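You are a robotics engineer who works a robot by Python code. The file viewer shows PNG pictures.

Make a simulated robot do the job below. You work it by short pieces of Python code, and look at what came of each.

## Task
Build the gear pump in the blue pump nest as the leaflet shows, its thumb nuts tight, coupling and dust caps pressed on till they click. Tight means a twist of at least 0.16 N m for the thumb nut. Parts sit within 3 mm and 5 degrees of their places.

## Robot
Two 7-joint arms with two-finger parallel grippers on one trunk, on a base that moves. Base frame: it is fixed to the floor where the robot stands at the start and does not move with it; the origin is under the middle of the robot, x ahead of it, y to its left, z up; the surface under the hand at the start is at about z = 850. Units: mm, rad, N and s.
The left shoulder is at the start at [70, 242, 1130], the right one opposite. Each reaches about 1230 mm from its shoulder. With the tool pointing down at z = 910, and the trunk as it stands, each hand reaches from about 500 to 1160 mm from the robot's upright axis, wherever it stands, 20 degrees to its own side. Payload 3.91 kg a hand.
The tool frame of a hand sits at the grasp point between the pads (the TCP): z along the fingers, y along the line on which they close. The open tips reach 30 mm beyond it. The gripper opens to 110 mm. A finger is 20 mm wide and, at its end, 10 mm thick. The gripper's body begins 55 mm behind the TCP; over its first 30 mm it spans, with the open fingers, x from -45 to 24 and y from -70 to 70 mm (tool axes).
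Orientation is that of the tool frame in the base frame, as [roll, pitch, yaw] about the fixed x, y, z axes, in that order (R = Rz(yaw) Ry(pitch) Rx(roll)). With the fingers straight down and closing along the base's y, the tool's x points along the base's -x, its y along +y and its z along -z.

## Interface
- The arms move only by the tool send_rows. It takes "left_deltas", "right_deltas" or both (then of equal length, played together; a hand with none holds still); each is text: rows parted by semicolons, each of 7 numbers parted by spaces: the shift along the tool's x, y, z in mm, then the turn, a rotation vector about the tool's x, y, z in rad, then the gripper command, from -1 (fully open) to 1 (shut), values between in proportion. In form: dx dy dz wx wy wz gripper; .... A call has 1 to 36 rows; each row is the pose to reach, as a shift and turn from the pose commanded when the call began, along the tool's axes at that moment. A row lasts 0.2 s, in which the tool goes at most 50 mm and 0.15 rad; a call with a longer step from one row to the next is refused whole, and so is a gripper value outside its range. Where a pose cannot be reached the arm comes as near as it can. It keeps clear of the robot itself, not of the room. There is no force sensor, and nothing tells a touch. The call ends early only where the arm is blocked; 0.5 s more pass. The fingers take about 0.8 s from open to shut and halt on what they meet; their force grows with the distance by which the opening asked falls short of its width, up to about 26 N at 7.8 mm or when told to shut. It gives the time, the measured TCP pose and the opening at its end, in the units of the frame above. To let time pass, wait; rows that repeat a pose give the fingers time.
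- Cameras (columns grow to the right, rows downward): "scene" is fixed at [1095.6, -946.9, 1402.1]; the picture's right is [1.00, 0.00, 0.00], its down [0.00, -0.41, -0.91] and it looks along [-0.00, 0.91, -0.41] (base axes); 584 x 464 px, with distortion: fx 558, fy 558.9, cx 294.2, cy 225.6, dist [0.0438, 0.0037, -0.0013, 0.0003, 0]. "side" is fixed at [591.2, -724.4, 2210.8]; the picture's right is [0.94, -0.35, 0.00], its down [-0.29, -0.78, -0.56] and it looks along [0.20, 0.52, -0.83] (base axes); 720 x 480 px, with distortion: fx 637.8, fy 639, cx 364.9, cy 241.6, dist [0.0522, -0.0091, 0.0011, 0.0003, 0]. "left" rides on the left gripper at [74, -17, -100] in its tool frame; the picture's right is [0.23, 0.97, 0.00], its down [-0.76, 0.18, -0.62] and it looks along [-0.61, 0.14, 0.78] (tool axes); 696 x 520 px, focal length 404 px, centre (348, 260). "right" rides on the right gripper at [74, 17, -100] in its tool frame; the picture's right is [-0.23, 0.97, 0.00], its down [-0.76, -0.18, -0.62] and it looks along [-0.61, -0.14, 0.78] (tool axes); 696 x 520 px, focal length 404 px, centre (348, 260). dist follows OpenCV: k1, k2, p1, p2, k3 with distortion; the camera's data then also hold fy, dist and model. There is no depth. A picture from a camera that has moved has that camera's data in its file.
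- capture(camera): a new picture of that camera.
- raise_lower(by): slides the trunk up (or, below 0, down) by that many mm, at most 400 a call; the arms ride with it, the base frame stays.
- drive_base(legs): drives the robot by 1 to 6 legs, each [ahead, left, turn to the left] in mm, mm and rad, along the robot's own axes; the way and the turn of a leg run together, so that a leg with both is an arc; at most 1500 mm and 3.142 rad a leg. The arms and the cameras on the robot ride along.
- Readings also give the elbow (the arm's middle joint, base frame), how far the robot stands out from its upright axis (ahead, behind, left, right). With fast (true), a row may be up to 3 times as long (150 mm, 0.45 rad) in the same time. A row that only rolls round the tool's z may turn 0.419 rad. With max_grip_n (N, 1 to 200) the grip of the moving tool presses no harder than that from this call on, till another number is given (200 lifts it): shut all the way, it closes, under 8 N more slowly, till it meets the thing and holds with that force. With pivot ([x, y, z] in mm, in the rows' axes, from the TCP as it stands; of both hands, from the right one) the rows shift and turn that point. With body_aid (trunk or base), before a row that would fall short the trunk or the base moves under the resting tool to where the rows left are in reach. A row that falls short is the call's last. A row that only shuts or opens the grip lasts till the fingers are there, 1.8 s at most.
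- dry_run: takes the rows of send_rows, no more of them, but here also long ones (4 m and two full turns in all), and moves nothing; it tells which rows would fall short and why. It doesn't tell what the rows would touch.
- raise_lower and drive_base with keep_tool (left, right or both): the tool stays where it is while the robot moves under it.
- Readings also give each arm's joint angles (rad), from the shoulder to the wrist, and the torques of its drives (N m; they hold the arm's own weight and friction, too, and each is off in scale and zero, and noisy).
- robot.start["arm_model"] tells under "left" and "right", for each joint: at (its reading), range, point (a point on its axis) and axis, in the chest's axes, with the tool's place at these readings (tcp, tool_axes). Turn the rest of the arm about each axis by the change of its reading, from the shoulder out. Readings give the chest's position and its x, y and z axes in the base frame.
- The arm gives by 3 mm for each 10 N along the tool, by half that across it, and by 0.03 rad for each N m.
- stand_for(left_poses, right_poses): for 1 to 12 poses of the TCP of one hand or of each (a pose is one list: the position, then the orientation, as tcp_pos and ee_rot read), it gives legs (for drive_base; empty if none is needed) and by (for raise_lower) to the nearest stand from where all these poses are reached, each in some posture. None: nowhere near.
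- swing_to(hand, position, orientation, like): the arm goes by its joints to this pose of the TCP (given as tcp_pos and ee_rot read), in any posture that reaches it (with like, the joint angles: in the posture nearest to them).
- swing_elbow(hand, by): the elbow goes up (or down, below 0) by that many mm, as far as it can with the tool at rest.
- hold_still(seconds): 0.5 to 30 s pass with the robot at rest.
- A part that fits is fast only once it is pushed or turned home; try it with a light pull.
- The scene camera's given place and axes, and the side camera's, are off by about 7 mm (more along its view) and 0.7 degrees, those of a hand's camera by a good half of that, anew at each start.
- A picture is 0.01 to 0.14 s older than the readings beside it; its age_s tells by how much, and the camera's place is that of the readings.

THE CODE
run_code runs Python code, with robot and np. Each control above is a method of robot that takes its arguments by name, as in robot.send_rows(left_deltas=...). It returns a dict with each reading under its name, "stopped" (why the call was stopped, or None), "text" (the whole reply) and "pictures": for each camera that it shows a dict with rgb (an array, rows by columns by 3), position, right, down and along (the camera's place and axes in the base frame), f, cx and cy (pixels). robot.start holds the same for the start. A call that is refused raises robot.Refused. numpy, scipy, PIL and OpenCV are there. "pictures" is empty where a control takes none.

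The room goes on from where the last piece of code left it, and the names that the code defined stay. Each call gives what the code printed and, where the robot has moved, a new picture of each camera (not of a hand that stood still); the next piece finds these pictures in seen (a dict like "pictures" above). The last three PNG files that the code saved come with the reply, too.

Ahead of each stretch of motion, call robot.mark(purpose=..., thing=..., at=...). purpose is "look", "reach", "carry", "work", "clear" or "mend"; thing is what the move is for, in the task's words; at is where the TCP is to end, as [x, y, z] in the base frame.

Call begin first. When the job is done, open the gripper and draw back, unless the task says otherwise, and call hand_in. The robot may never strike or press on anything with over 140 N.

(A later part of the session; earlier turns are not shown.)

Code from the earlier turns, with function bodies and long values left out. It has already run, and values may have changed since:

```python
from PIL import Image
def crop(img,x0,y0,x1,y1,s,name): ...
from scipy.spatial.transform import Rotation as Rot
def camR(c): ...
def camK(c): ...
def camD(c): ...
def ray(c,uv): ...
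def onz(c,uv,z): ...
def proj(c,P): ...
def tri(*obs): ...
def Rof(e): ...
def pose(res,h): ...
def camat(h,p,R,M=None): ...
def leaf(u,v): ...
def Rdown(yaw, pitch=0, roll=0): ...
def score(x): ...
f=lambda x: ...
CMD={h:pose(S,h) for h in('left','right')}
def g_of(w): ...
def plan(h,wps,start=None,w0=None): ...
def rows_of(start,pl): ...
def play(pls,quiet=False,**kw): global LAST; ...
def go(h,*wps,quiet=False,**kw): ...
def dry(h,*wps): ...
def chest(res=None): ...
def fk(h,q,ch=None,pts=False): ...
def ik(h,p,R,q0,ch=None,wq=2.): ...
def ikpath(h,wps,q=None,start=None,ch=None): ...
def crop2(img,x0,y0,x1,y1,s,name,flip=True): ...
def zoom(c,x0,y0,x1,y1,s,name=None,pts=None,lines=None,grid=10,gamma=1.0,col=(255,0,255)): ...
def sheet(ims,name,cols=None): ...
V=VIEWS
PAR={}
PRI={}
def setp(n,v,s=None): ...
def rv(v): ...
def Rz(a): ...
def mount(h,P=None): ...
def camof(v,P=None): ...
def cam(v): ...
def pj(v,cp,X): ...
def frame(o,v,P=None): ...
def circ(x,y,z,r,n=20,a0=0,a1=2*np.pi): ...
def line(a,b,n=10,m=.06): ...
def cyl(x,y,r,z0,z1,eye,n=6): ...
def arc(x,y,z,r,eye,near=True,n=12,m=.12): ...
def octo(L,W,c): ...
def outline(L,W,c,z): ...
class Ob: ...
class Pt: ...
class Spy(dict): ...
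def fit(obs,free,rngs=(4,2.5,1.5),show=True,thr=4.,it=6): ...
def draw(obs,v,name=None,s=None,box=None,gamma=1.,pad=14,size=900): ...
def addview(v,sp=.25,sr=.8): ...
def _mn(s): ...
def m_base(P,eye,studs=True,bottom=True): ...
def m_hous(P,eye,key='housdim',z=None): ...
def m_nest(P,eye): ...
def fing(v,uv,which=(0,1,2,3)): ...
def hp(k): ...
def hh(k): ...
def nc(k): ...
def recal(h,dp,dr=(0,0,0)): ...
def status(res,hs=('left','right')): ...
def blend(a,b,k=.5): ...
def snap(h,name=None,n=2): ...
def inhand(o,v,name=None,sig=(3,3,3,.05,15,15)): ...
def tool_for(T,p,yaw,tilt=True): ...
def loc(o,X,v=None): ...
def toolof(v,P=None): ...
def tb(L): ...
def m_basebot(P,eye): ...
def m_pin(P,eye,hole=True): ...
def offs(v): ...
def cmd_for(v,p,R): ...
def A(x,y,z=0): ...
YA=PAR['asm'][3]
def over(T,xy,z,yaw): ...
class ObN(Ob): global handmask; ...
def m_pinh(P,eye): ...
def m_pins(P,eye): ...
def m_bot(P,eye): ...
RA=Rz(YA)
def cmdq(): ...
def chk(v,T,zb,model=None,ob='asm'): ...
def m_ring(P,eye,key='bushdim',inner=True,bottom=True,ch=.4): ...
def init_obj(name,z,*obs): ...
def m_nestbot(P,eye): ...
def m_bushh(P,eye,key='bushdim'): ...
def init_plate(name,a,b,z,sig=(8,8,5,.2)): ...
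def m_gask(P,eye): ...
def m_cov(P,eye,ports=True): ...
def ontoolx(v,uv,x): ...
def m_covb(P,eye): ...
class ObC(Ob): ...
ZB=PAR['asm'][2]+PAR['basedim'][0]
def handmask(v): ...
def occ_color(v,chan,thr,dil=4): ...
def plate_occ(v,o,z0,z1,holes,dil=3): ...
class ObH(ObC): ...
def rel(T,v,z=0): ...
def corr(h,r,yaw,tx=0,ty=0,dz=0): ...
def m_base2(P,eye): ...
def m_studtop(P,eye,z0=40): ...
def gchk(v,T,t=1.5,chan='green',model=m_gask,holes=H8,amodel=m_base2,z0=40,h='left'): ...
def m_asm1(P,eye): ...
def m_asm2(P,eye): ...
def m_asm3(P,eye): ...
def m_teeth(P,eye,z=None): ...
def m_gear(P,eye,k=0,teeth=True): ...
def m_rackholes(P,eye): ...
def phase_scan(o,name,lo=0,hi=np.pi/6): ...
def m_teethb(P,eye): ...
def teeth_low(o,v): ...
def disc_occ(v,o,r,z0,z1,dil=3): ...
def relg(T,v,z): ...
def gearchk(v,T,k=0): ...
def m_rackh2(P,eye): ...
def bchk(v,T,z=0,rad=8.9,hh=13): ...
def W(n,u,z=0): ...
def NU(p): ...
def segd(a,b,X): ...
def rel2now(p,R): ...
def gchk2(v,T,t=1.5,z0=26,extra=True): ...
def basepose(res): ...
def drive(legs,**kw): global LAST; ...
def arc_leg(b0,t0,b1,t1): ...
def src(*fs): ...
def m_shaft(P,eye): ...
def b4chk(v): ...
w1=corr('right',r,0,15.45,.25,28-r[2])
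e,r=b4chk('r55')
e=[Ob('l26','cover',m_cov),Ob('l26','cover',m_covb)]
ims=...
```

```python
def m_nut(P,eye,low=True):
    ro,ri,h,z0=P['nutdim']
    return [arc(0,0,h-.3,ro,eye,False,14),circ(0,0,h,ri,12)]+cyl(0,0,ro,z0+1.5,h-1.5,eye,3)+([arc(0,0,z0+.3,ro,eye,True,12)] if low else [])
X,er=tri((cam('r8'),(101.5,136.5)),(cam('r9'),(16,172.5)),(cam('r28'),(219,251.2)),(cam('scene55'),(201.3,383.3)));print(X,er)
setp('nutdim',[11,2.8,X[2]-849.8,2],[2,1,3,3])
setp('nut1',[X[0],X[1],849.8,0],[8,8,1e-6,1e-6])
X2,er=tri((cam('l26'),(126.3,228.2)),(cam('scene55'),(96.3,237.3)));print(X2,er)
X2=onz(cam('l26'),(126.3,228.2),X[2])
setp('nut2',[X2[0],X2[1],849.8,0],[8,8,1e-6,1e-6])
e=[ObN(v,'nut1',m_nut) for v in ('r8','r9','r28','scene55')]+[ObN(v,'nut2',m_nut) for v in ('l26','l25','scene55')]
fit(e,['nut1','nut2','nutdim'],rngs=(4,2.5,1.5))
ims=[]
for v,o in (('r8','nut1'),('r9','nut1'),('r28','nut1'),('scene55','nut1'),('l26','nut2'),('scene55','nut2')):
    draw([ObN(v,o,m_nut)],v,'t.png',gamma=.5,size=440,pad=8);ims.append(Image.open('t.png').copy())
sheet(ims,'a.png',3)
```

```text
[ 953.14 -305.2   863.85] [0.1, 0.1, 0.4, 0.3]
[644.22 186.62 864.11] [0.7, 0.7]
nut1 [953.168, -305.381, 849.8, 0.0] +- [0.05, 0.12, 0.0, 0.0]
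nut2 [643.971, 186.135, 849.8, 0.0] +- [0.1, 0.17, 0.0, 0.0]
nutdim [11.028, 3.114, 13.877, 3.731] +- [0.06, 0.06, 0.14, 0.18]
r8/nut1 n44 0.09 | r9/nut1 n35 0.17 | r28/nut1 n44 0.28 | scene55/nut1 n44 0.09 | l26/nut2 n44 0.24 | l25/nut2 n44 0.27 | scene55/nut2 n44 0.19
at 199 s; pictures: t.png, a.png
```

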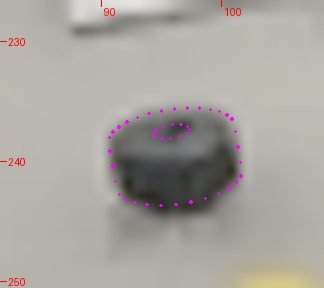

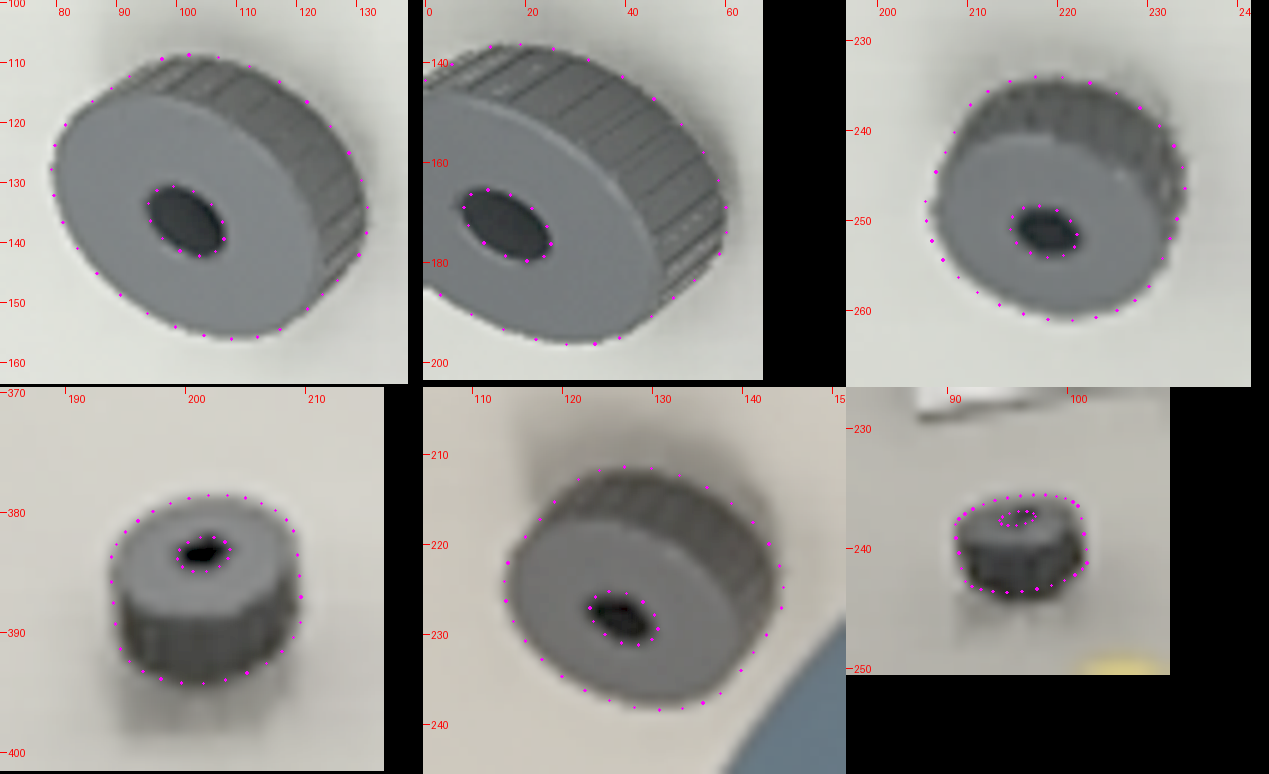

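```python
p0,R0=CMD['right']
robot.mark(purpose="clear",thing="bush",at=[float(p0[0]),float(p0[1]),1030.])
res=go('right',dict(w=28,hold=2),dict(p=p0+[0,0,20],v=14),dict(p=[p0[0],p0[1],1030.],v=30))
c=snap('right','r56',3)
e=[Ob('r56','asm',m_studtop,z0=26),ObC('r56','g2',m_gask,'green')]
fit(e,['v_r56'],rngs=(6,3,1.5));print(offs('r56')[0])
setp('bush4p',[*A(15.3,0)[:2],ZB+23.3,0],[1,1,2,1e-6]);setp('bush3p',[*A(-15.3,0)[:2],ZB+23.3,0],[1,1,2,1e-6])
eb=[ObN('r56','bush4p',m_ring,inner=False),ObN('r56','bush3p',m_ring)]
fit(eb,['bush4p','bush3p'],rngs=(3,2,1.5));print(loc('asm',PAR['bush4p'][:3]),loc('asm',PAR['bush3p'][:3]))
draw(e+eb,'r56','a.png')
```

```text
right t=201.5 pos [ 828.7   15.2 1031.1] err [-1.42  2.25  1.1 ] rot err mrad [-4.64 -1.8   2.61] w 27.4 q [ 1.82  0.34 -1.72  1.58 -1.6   1.75 -0.8 ]
v_r56 [-1.126, 0.587, 0.757, 0.561, 1.365, 1.123] +- [0.16, 0.23, 0.24, 1.4, 1.35, 1.09]
r56/asm n25 0.29 | r56/g2 n108 0.25
[-1.84  1.71  1.31]
bush4p [832.906, 2.965, 930.98, 0.0] +- [0.2, 0.6, 0.95, 0.0]
bush3p [820.294, 31.627, 930.859, 0.0] +- [0.14, 0.47, 0.86, 0.0]
r56/bush4p n22 0.16 | r56/bush3p n39 0.21
[15.43 -0.56 47.22] [-15.88  -0.11  47.1 ]
at 202 s; pictures: scene, right, side, a.png
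```

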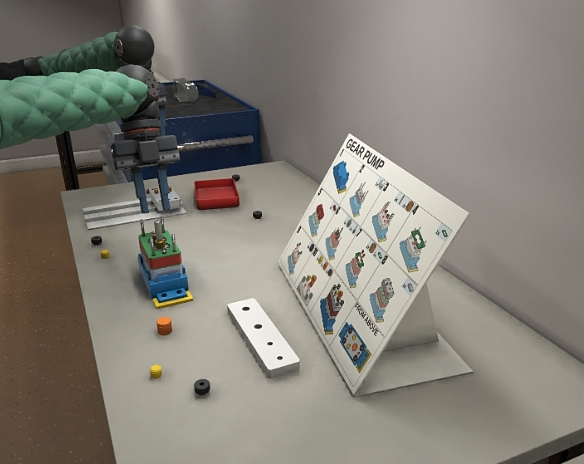

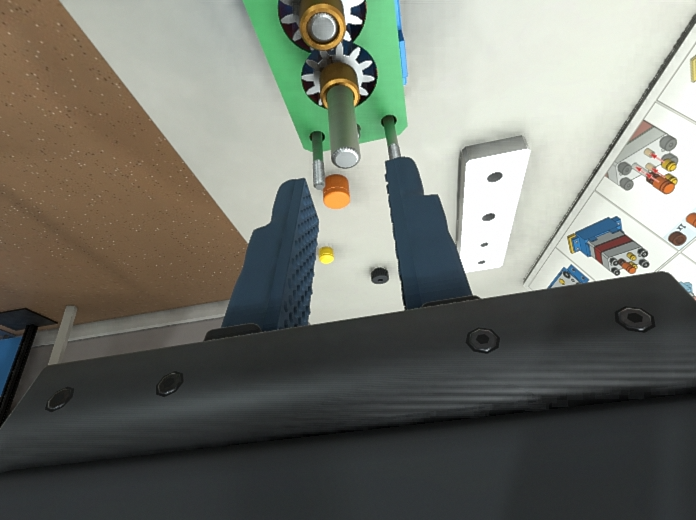

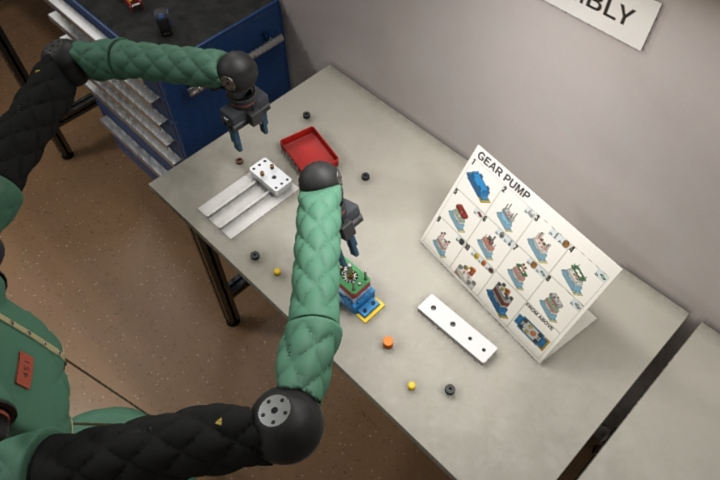

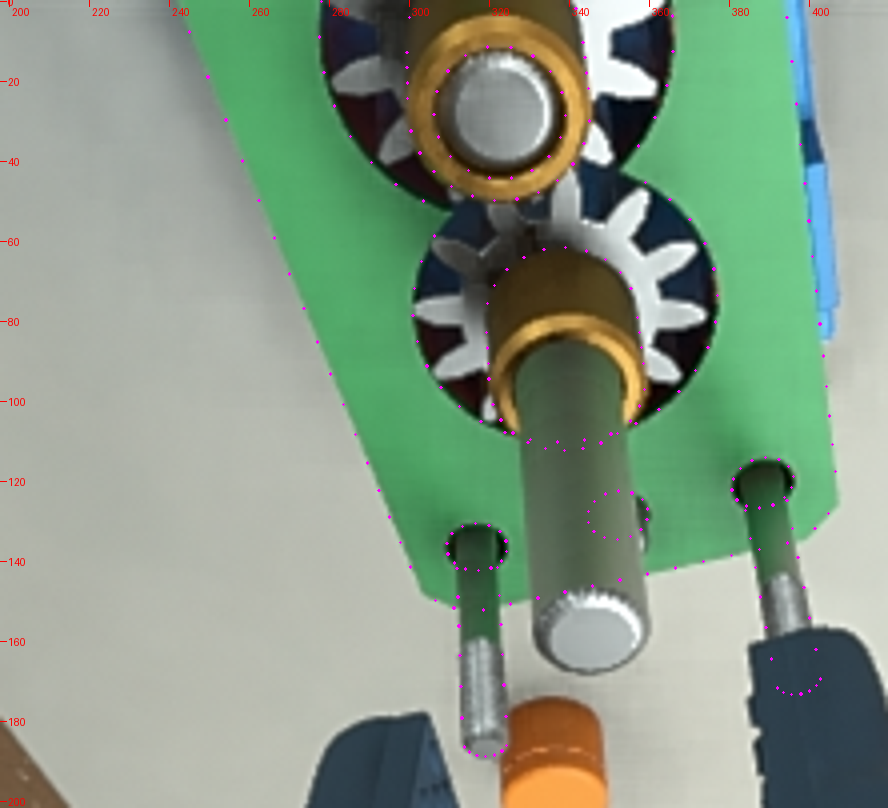

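```python
dp,dR=offs('r56');CMD['right']=(CMD['right'][0]+np.array([-1.6,1.4,.6]),CMD['right'][1])
cv_=PAR['cover'];tgC=np.array([cv_[0],cv_[1],cv_[2]-13+30.4]);RC=Rdown(cv_[3])
n1=PAR['nut1'];tgN=np.array([n1[0],n1[1],849.8+4.5+30.4]);RN=Rdown(0.)
robot.mark(purpose="reach",thing="cover",at=[float(x) for x in tgC])
wl=[dict(p=tgC+[0,0,70],R=RC,v=24),dict(p=tgC+[0,0,30],v=16,hold=2)]
wr=[dict(p=CMD['right'][0]+[25,-70,4],v=40),dict(p=tgN+[-8,22,85],R=RN,w=38,v=42),dict(p=tgN+[0,0,28],v=22,hold=2)]
dry('right',*wr);print(ikpath('right',wr))
res=play({'left':plan('left',wl),'right':plan('right',wr)})
c=snap('left','l27',3);c=snap('right','r57',3)
e=[Ob('l27','cover',m_cov),Ob('l27','cover',m_covb)]
fit(e,['v_l27'],rngs=(6,3,1.5));print(offs('l27')[0],Rot.from_matrix(offs('l27')[1]).as_rotvec()*1000)
draw(e,'l27','a.png')
e=[Ob('r57','nut1',m_nut)]
fit(e,['v_r57'],rngs=(8,4,2,1.5));print(offs('r57')[0])
draw(e,'r57','b.png',gamma=.6,size=500)
```

```text
every row is in reach
[ 1.62  0.68 -1.68  1.27 -1.51  1.5  -2.55]
left t=205.8 pos [749.8 406.7 933.1] err [-0.72  1.13  0.18] rot err mrad [-3.89 -1.11 -0.  ] w 71.9 q [ 1.46  1.11 -1.41  1.85  1.53 -1.64 -0.41]
right t=205.8 pos [ 954.2 -306.6  913.4] err [ 1.03 -1.22  0.7 ] rot err mrad [-2.59  2.    0.6 ] w 37.7 q [ 1.63  0.7  -1.69  1.31 -1.51  1.5  -2.54]
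v_l27 [-0.494, 0.021, -0.309, -0.781, -0.294, 0.954] +- [0.07, 0.07, 0.1, 1.19, 1.36, 0.76]
l27/cover n212 0.21 | l27/cover n6 0.11
[-0.85  0.59 -0.22] [-2.73 -0.85  0.95]
v_r57 [0.251, -1.186, 0.011, -0.44, -0.045, 0.003] +- [0.22, 0.11, 0.43, 1.48, 1.49, 1.5]
r57/nut1 n44 0.14
[ 0.77 -1.8   0.36]
at 206 s; pictures: scene, right, left, side, a.png, b.png
```

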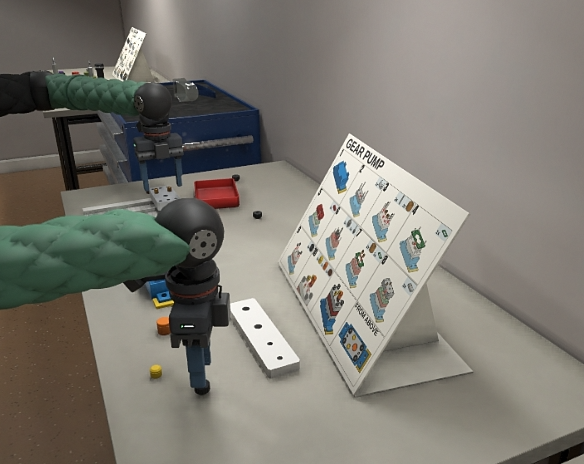

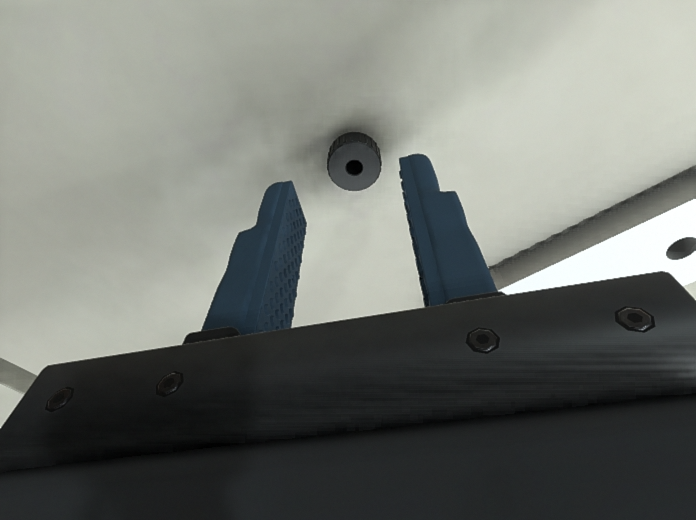

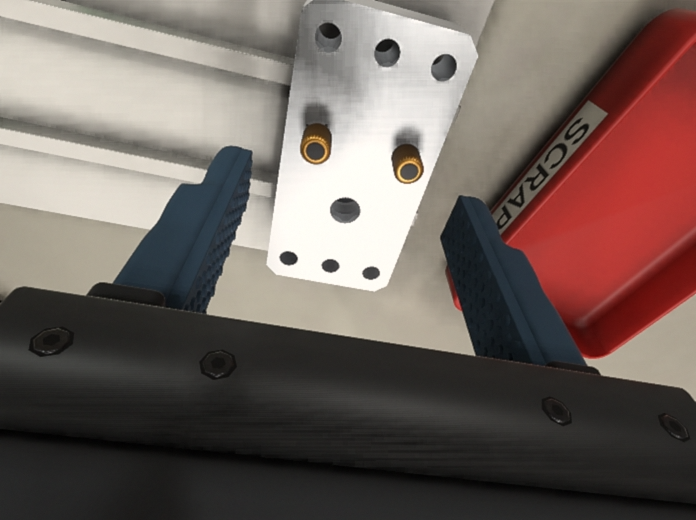

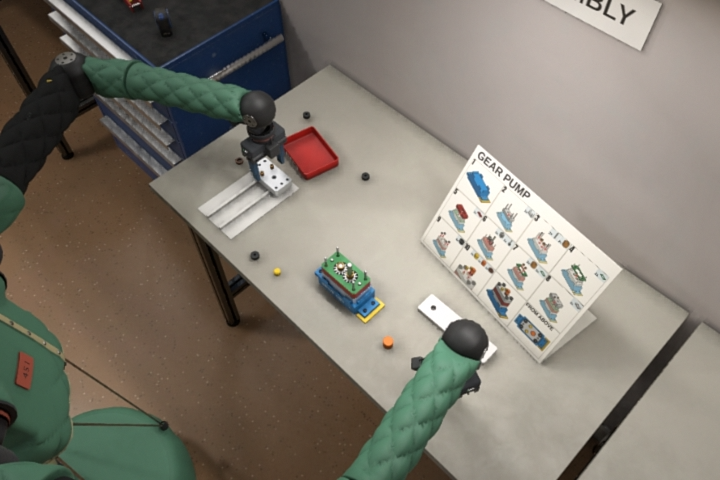

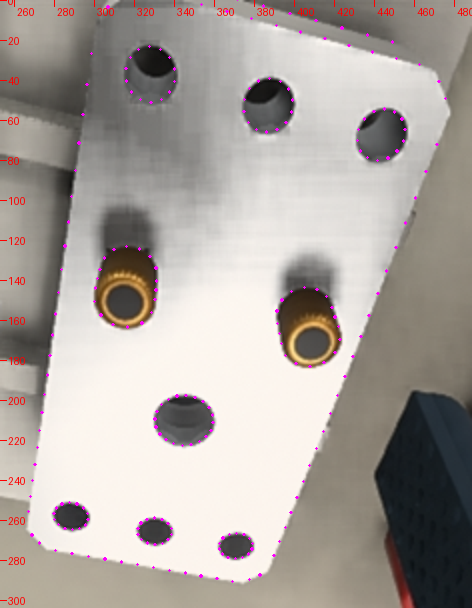

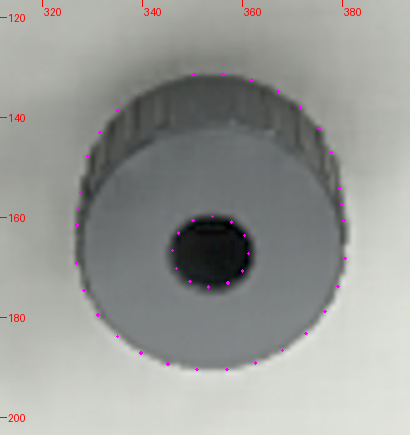

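```python
wl=cmd_for('l27',tgC,RC);wl.update(v=12,hold=1)
wr=cmd_for('r57',tgN,RN);wr.update(v=12,hold=1);wr['R']=RN
res=play({'left':plan('left',[wl]),'right':plan('right',[wr])})
res=play({'left':plan('left',[dict(w=0,hold=1)]),'right':plan('right',[dict(w=0,hold=1)])})
c=snap('left','l28',3);c=snap('right','r58',3)
setp('coverg',PAR['cover'].copy(),(2,2,.3,.03))
e=[Ob('l28','coverg',m_cov),Ob('l28','coverg',m_covb)]
fit(e,['coverg'],rngs=(6,3,1.5));inhand('coverg','l28',name='T:cover');print(PAR['T:cover'])
draw(e,'l28','a.png')
setp('nutg',PAR['nut1'].copy(),(2,2,.5,1e-6))
e=[Ob('r58','nutg',m_nut)]
fit(e,['nutg'],rngs=(5,3,1.5));inhand('nutg','r58',name='T:nut1');print(PAR['T:nut1'])
draw(e,'r58','b.png',gamma=.6,size=500)
```

```text
left t=207.2 pos [750.4 405.4 903.4] err [-0.97  0.41  0.26] rot err mrad [-6.62 -1.95  0.95] w 71.9 q [ 1.42  1.11 -1.41  1.85  1.51 -1.6  -0.41]
right t=207.2 pos [ 953.2 -304.5  884.6] err [ 0.8  -0.91  0.26] rot err mrad [-2.59  2.    0.6 ] w 37.7 q [ 1.6   0.7  -1.69  1.31 -1.53  1.47 -2.53]
left t=208.2 pos [750.5 405.  903.4] err [-0.87  0.01  0.26] rot err mrad [-0.75 -2.8   2.94] w 58.0 q [ 1.42  1.1  -1.41  1.85  1.5  -1.61 -0.41]
right t=208.2 pos [ 953.5 -304.6  885.1] err [ 1.1  -1.01  0.76] rot err mrad [-3.59  4.    0.6 ] w 20.8 q [ 1.6   0.7  -1.69  1.3  -1.53  1.48 -2.53]
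coverg [750.672, 405.556, 885.284, -1.147] +- [0.04, 0.03, 0.08, 0.0]
l28/coverg n174 0.36 | l28/coverg n7 0.05
[ -0.59  -0.03 -17.99  -0.    -1.47  -1.92]
nutg [952.636, -304.107, 849.841, 0.0] +- [0.24, 0.15, 0.41, 0.0]
r58/nutg n27 0.15
[ -0.24   0.05 -34.88  -0.     1.8   -2.  ]
at 208 s; pictures: scene, right, left, side, a.png, b.png
```

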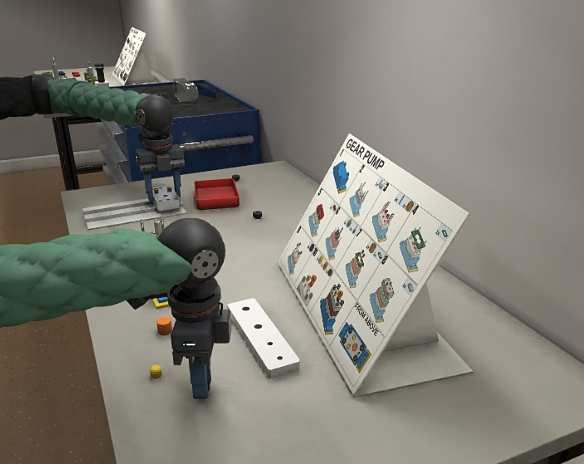

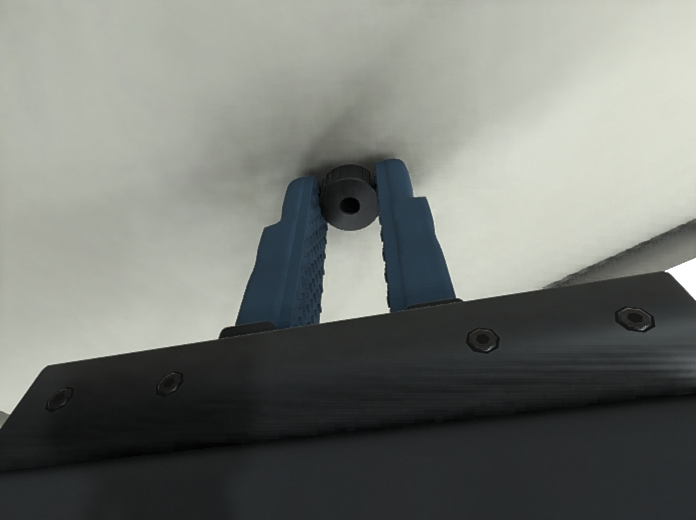

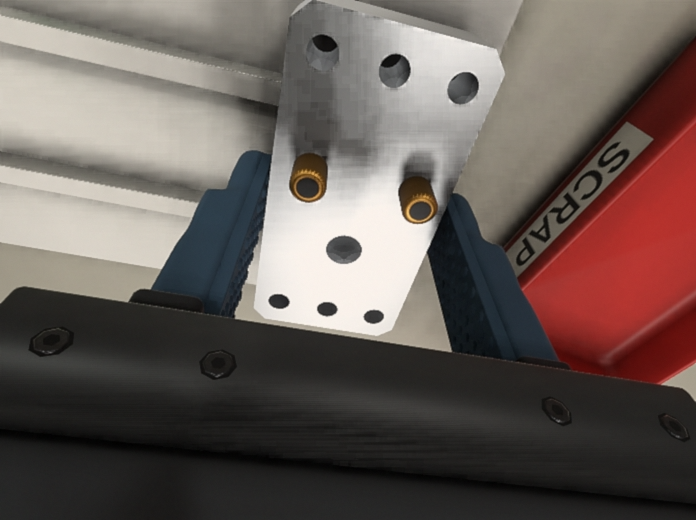

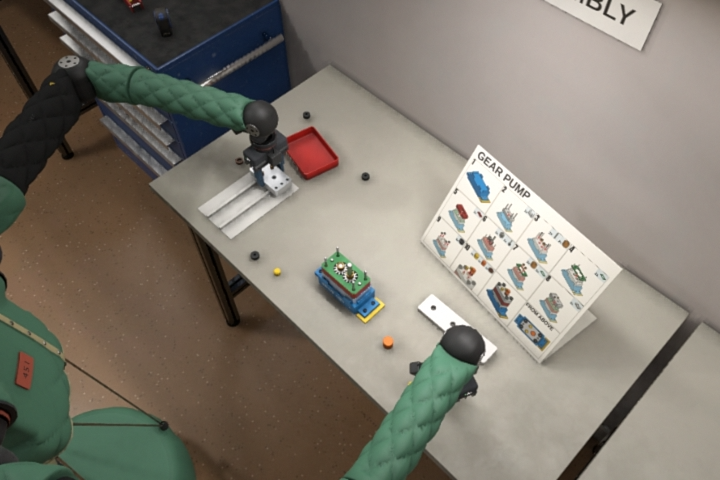

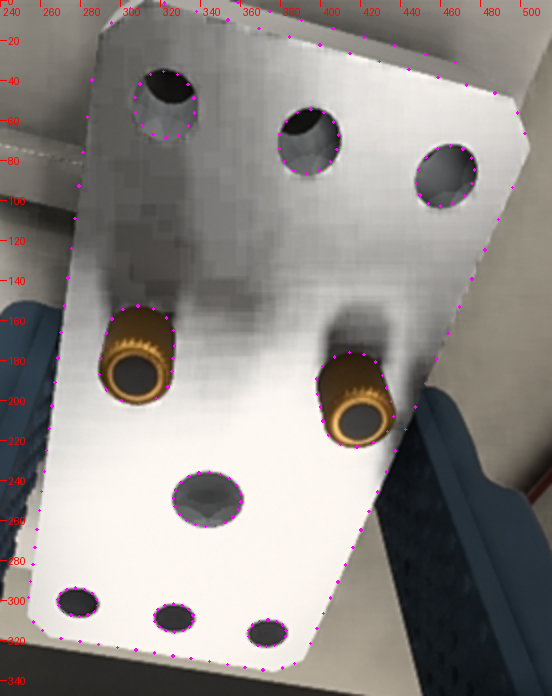

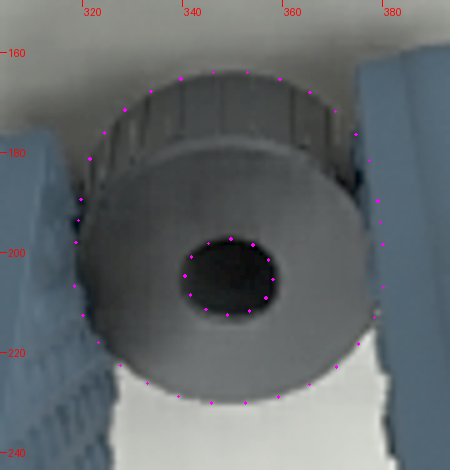

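```python
ZC=ZB+45.5
pS,RS=tool_for('T:cover',A(0,0)*[1,1,0]+[0,0,ZC],YA)
pHc=pS+[0,0,82-23.5];print(pS,pHc)
robot.mark(purpose="carry",thing="cover",at=[float(x) for x in pS])
p0=CMD['left'][0]
wl=[dict(p=p0+[0,0,14],v=10),dict(p=p0+[4,-18,70],v=28),dict(p=pHc+RA@[-150,30,12],R=RS,v=40),dict(p=pHc+RA@[-25,2,8],v=34),dict(p=pHc,v=14,hold=3)]
p1=CMD['right'][0]
wr=[dict(p=p1+[0,0,14],v=10),dict(p=p1+[-10,4,60],v=24),dict(p=[775,-220,1000.],R=Rdown(.45),v=24)]
print(ikpath('right',wr));dry('right',*wr)
res=play({'left':plan('left',wl),'right':plan('right',wr)});cmdq()
c=snap('left','l29',3);s=snap('scene','scene29l',6);s=snap('side','side29l',6);V['scene29l']['tv']='l29';V['side29l']['tv']='l29'
e0=[Ob('l29','T:cover',m_cov),Ob('l29','T:cover',m_covb)]
fit(e0,['T:cover'],rngs=(4,2,1.5));print(PAR['T:cover'])
```

```text
[827.26  16.67 970.8 ] [ 827.26   16.67 1029.3 ]
[ 1.72  0.83 -1.64  1.81 -1.46  1.59 -2.61]
every row is in reach
left t=213.1 pos [ 826.    17.9 1029.3] err [-1.26  1.23  0.  ] rot err mrad [ 1.45 -0.57 -3.74] w 58.0 q [ 1.6   0.45 -1.39  1.59  1.59 -1.76 -0.01]
right t=213.1 pos [ 773.  -219.3  999.2] err [-2.   0.7 -0.8] rot err mrad [-1.37  3.78 -0.41] w 20.8 q [ 1.75  0.84 -1.65  1.83 -1.45  1.59 -2.6 ]
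torques [56.59 -0.18 21.97 -0.75  0.18 -0.29  0.03] [42.57 -2.57 22.56 -1.78  0.29  0.48  0.06]
T:cover [-0.589, -0.018, -17.944, -0.001, -3.246, -1.031] +- [0.04, 0.03, 0.09, 0.0, 3.35, 1.67]
l29/T:cover n177 0.31 | l29/T:cover n7 0.08
[ -0.59  -0.02 -17.94  -0.    -3.25  -1.03]
at 213 s; pictures: scene, right, left, side
```

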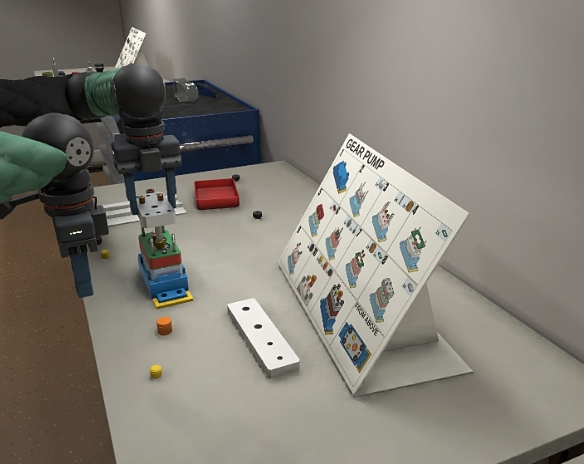

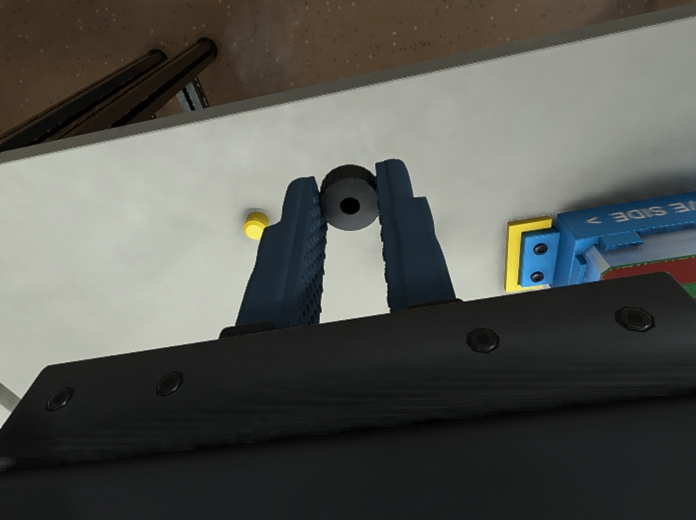

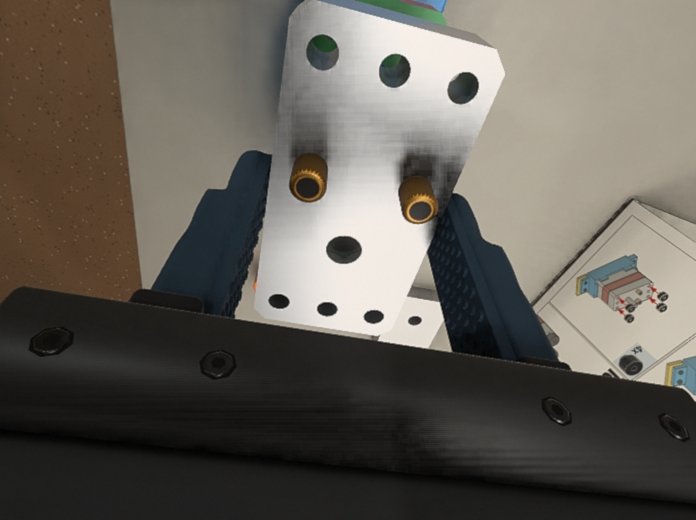

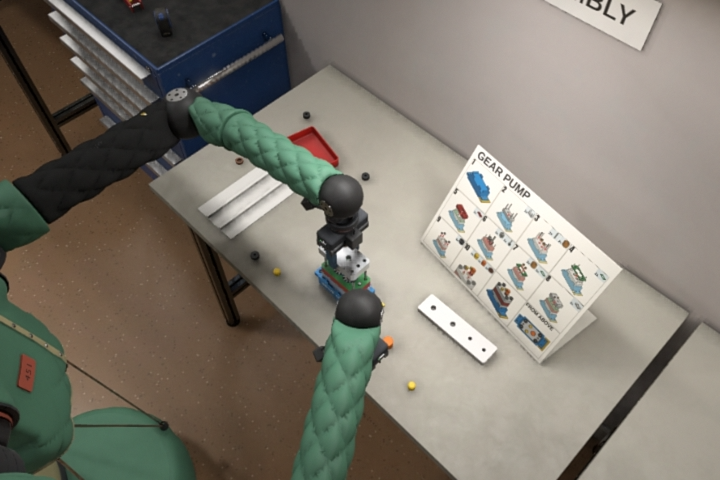

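```python
def cchk(v,new=True,fixed=True):
    if new:
        snap('left',v,3)
        e0=[Ob(v,'T:cover',m_cov),Ob(v,'T:cover',m_covb)]
        fit(e0,['T:cover'],rngs=(4,2,1.5),show=False);print(PAR['T:cover'])
        if fixed:
            snap('scene','sc'+v,6);snap('side','sd'+v,6);V['sc'+v]['tv']=v;V['sd'+v]['tv']=v
    V[v]['occ']=plate_occ(v,'T:cover',-22,0,[],2)
    e=[ObC(v,'g2',m_gask,'green')]
    ef=[ObN('sc'+v,'T:cover',m_cov),ObN('sc'+v,'T:cover',m_covb),ObN('sd'+v,'T:cover',m_cov)] if fixed else []
    fit(e+ef,['v_'+v],rngs=(3,2,1.5));print('off',offs(v)[0])
    r,yaw,tl=rel('T:cover',v,-22);return e,ef,r,yaw
V['scl29']=V['scene29l'];V['sdl29']=V['side29l']
e,ef,r,yaw=cchk('l29',False)
draw(e,'l29','a.png',box=(270,0,520,100),s=5)
draw(ef[:2]+[ObN('scl29','asm',m_studtop,z0=26),ObN('scl29','drive2',m_shaft)],'scl29','b.png',box=(125,180,195,270),s=10)
draw(ef[2:],'sdl29','c.png',box=(310,230,390,310),s=11)
sheet([Image.open('b.png'),Image.open('c.png')],'b.png')
```

```text
v_l29 [-1.642, 0.085, 1.306, -0.646, -0.233, -0.504] +- [0.13, 0.16, 0.14, 1.28, 1.4, 1.39]
l29/g2 n5 0.30 | scl29/T:cover n206 0.23 | scl29/T:cover n26 0.12 | sdl29/T:cover n170 0.30
off [-2.27  0.7   1.31]
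l29 T:cover in asm [-1.6  -1.78 83.41] yaw mrad -2.9 tilt [0.74 1.27]
at 213 s; pictures: a.png, c.png, b.png
```

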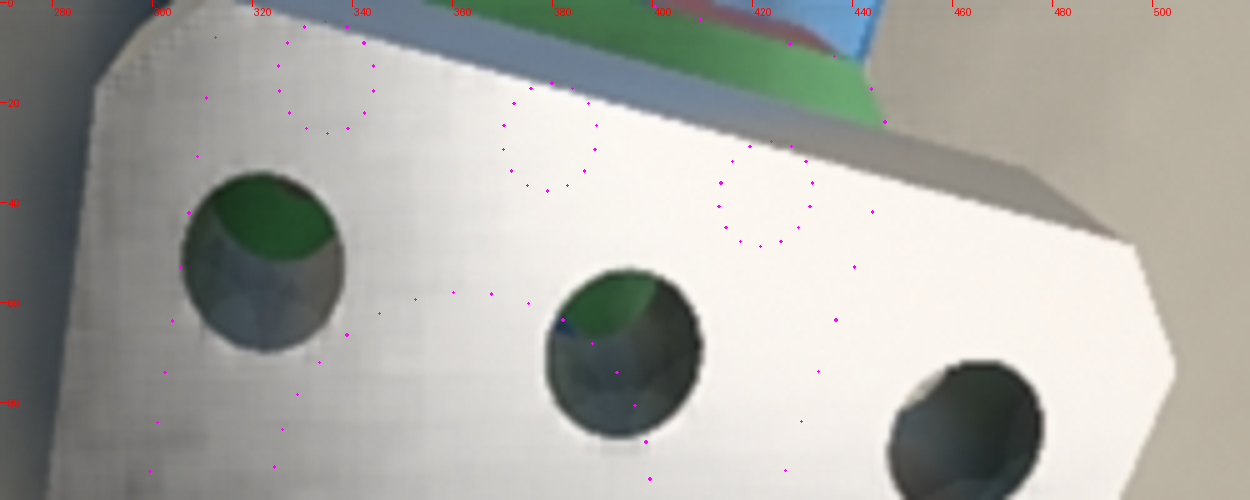

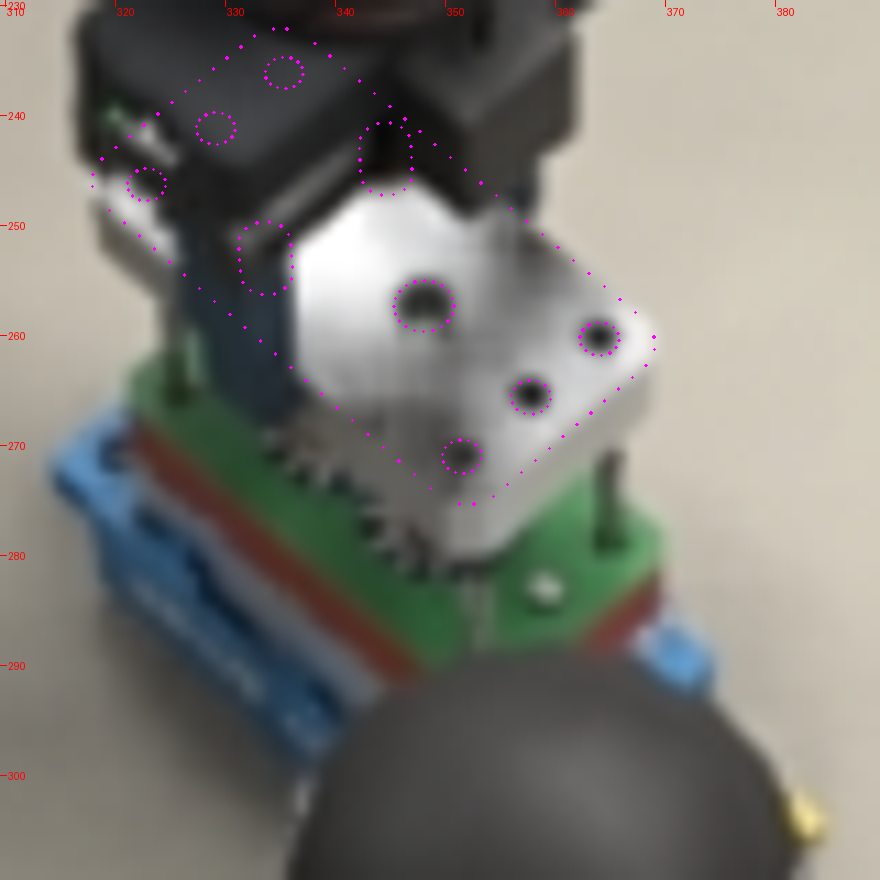

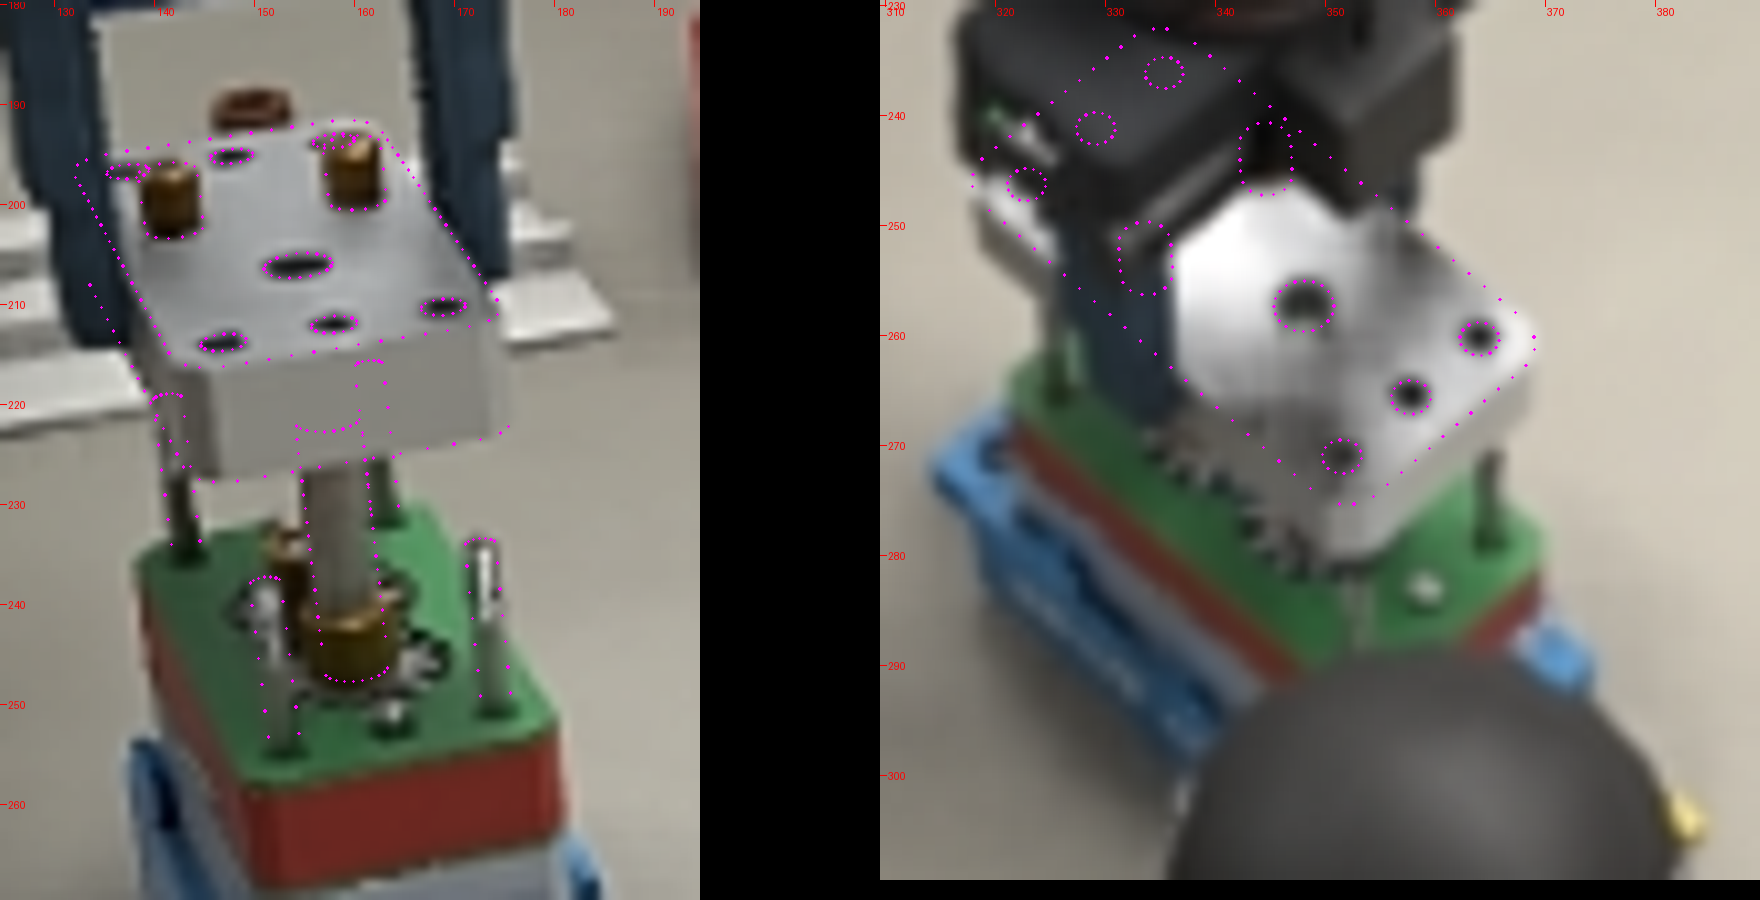

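```python
w1=corr('left',r,yaw*.6,0.1,-.1,-4);w1.update(n=1.5)
res=go('left',w1,dict(p=w1['p']+[0,0,-12.5],v=4,hold=3));cmdq()
e,ef,r,yaw=cchk('l30')
draw(e,'l30','a.png',box=(270,0,520,100),s=5)
draw(ef[:2]+[ObN('scl30','asm',m_studtop,z0=26),ObN('scl30','drive2',m_shaft)],'scl30','b.png',box=(125,180,195,270),s=10)
```

```text
left t=215.2 pos [ 830.1   15.4 1011.8] err [ 0.6  -0.43 -1.  ] rot err mrad [1.93 3.17 5.56] w 58.0 q [ 1.59  0.45 -1.41  1.58  1.58 -1.74 -0.  ]
torques [42.57 -2.57 22.56 -1.78  0.29  0.48  0.06] [56.72 -0.13 22.28 -0.34  0.1  -0.21  0.09]
[ -0.59  -0.01 -17.91  -0.    -3.4   -0.5 ]
v_l30 [-1.059, 0.042, 0.483, -0.374, -0.016, -0.325] +- [0.12, 0.15, 0.14, 1.29, 1.4, 1.36]
l30/g2 n4 0.11 | scl30/T:cover n205 0.17 | scl30/T:cover n27 0.16 | sdl30/T:cover n168 0.28
off [-0.76 -0.17 -0.02]
l30 T:cover in asm [ 1.45  0.85 65.63] yaw mrad 3.5 tilt [2.6  3.12]
at 215 s; pictures: scene, left, side, a.png, b.png
```

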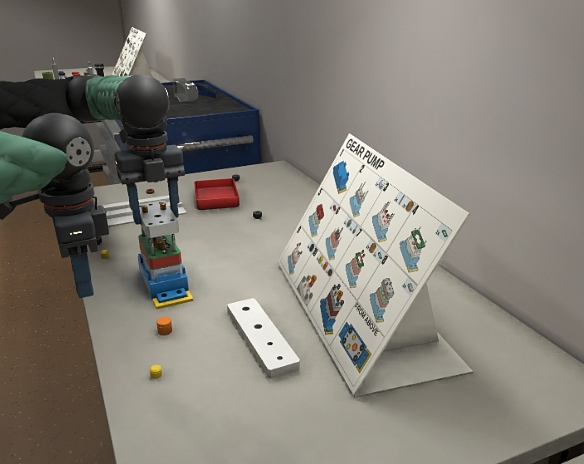

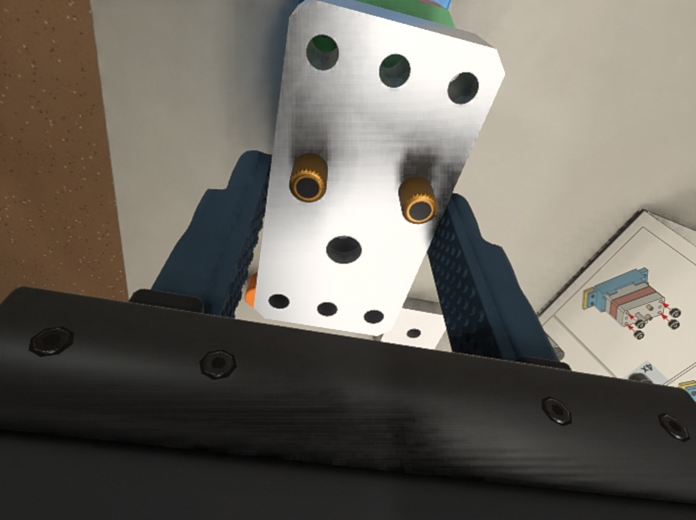

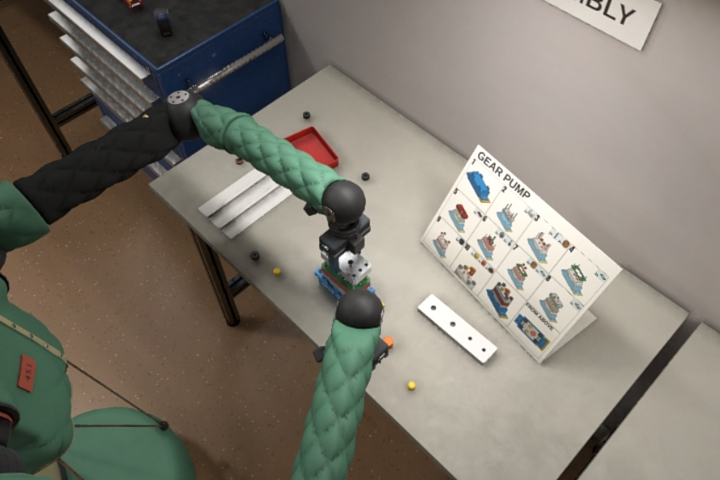

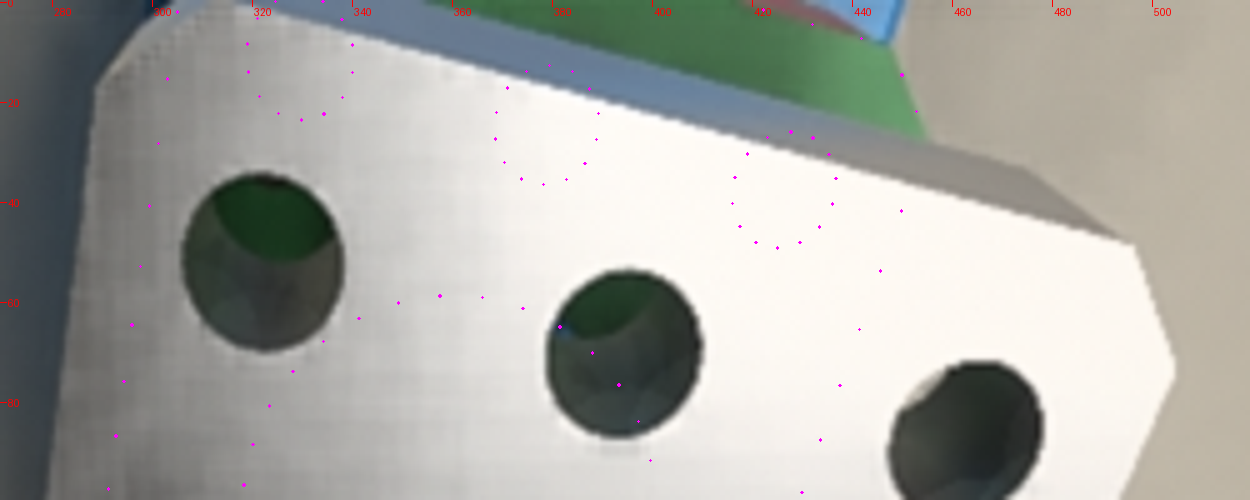

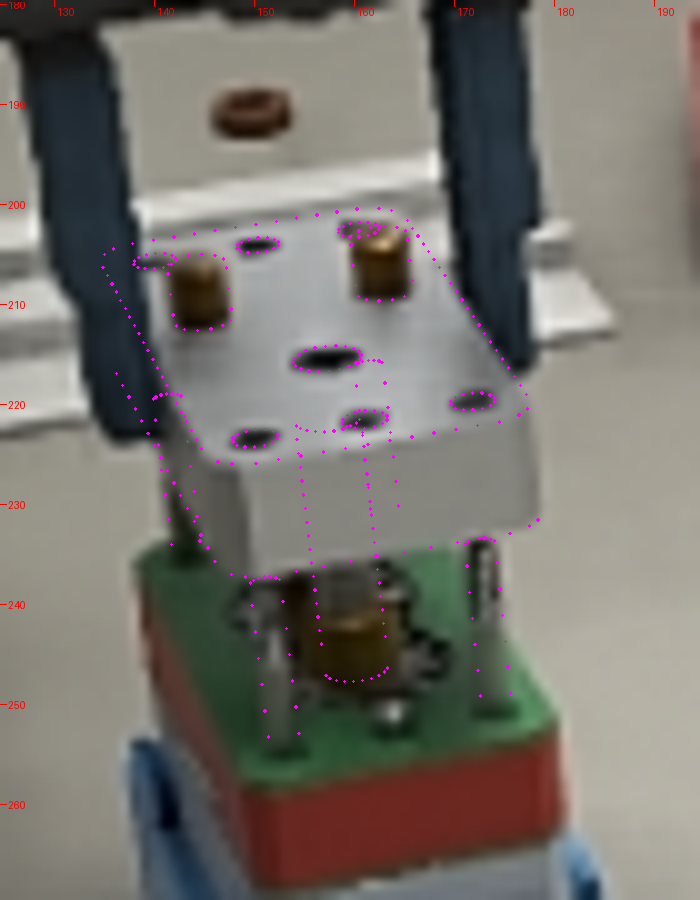

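```python
p0,R0=CMD['left']
w1=dict(p=p0+RA@[-1.1,-.7,-.5],R=Rz(-.002)@R0,n=1)
res=go('left',w1,dict(p=w1['p'],n=1),dict(p=w1['p']+[0,0,-10],v=2.5,hold=2));cmdq()
e,ef,r,yaw=cchk('l31')
draw(e,'l31','a.png',box=(270,0,520,300),s=3)
draw(ef[:2]+[ObN('scl31','asm',m_studtop,z0=26),ObN('scl31','drive2',m_shaft)],'scl31','b.png',box=(125,180,195,270),s=10)
sheet([Image.open('a.png'),Image.open('b.png')],'a.png')
```

```text
left t=217.3 pos [ 827.8   17.4 1002. ] err [-0.6   0.86 -0.3 ] rot err mrad [1.93 3.17 7.56] w 58.0 q [ 1.58  0.45 -1.41  1.59  1.57 -1.73  0.  ]
torques [56.72 -0.13 22.28 -0.34  0.1  -0.21  0.09] [57.19  0.64 22.38 -0.04  0.16 -0.28  0.07]
[ -0.59  -0.02 -17.92  -0.    -3.63  -0.96]
v_l31 [-0.92, -0.722, 0.123, -0.687, -0.111, -0.078] +- [0.12, 0.12, 0.14, 1.33, 1.42, 1.37]
l31/g2 n6 0.19 | scl31/T:cover n202 0.21 | scl31/T:cover n27 0.15 | sdl31/T:cover n162 0.32
off [-1.22 -0.29 -0.03]
l31 T:cover in asm [ 0.29 -0.34 55.11] yaw mrad 3.0 tilt [1.82 3.39]
at 217 s; pictures: scene, left, side, b.png, a.png
```

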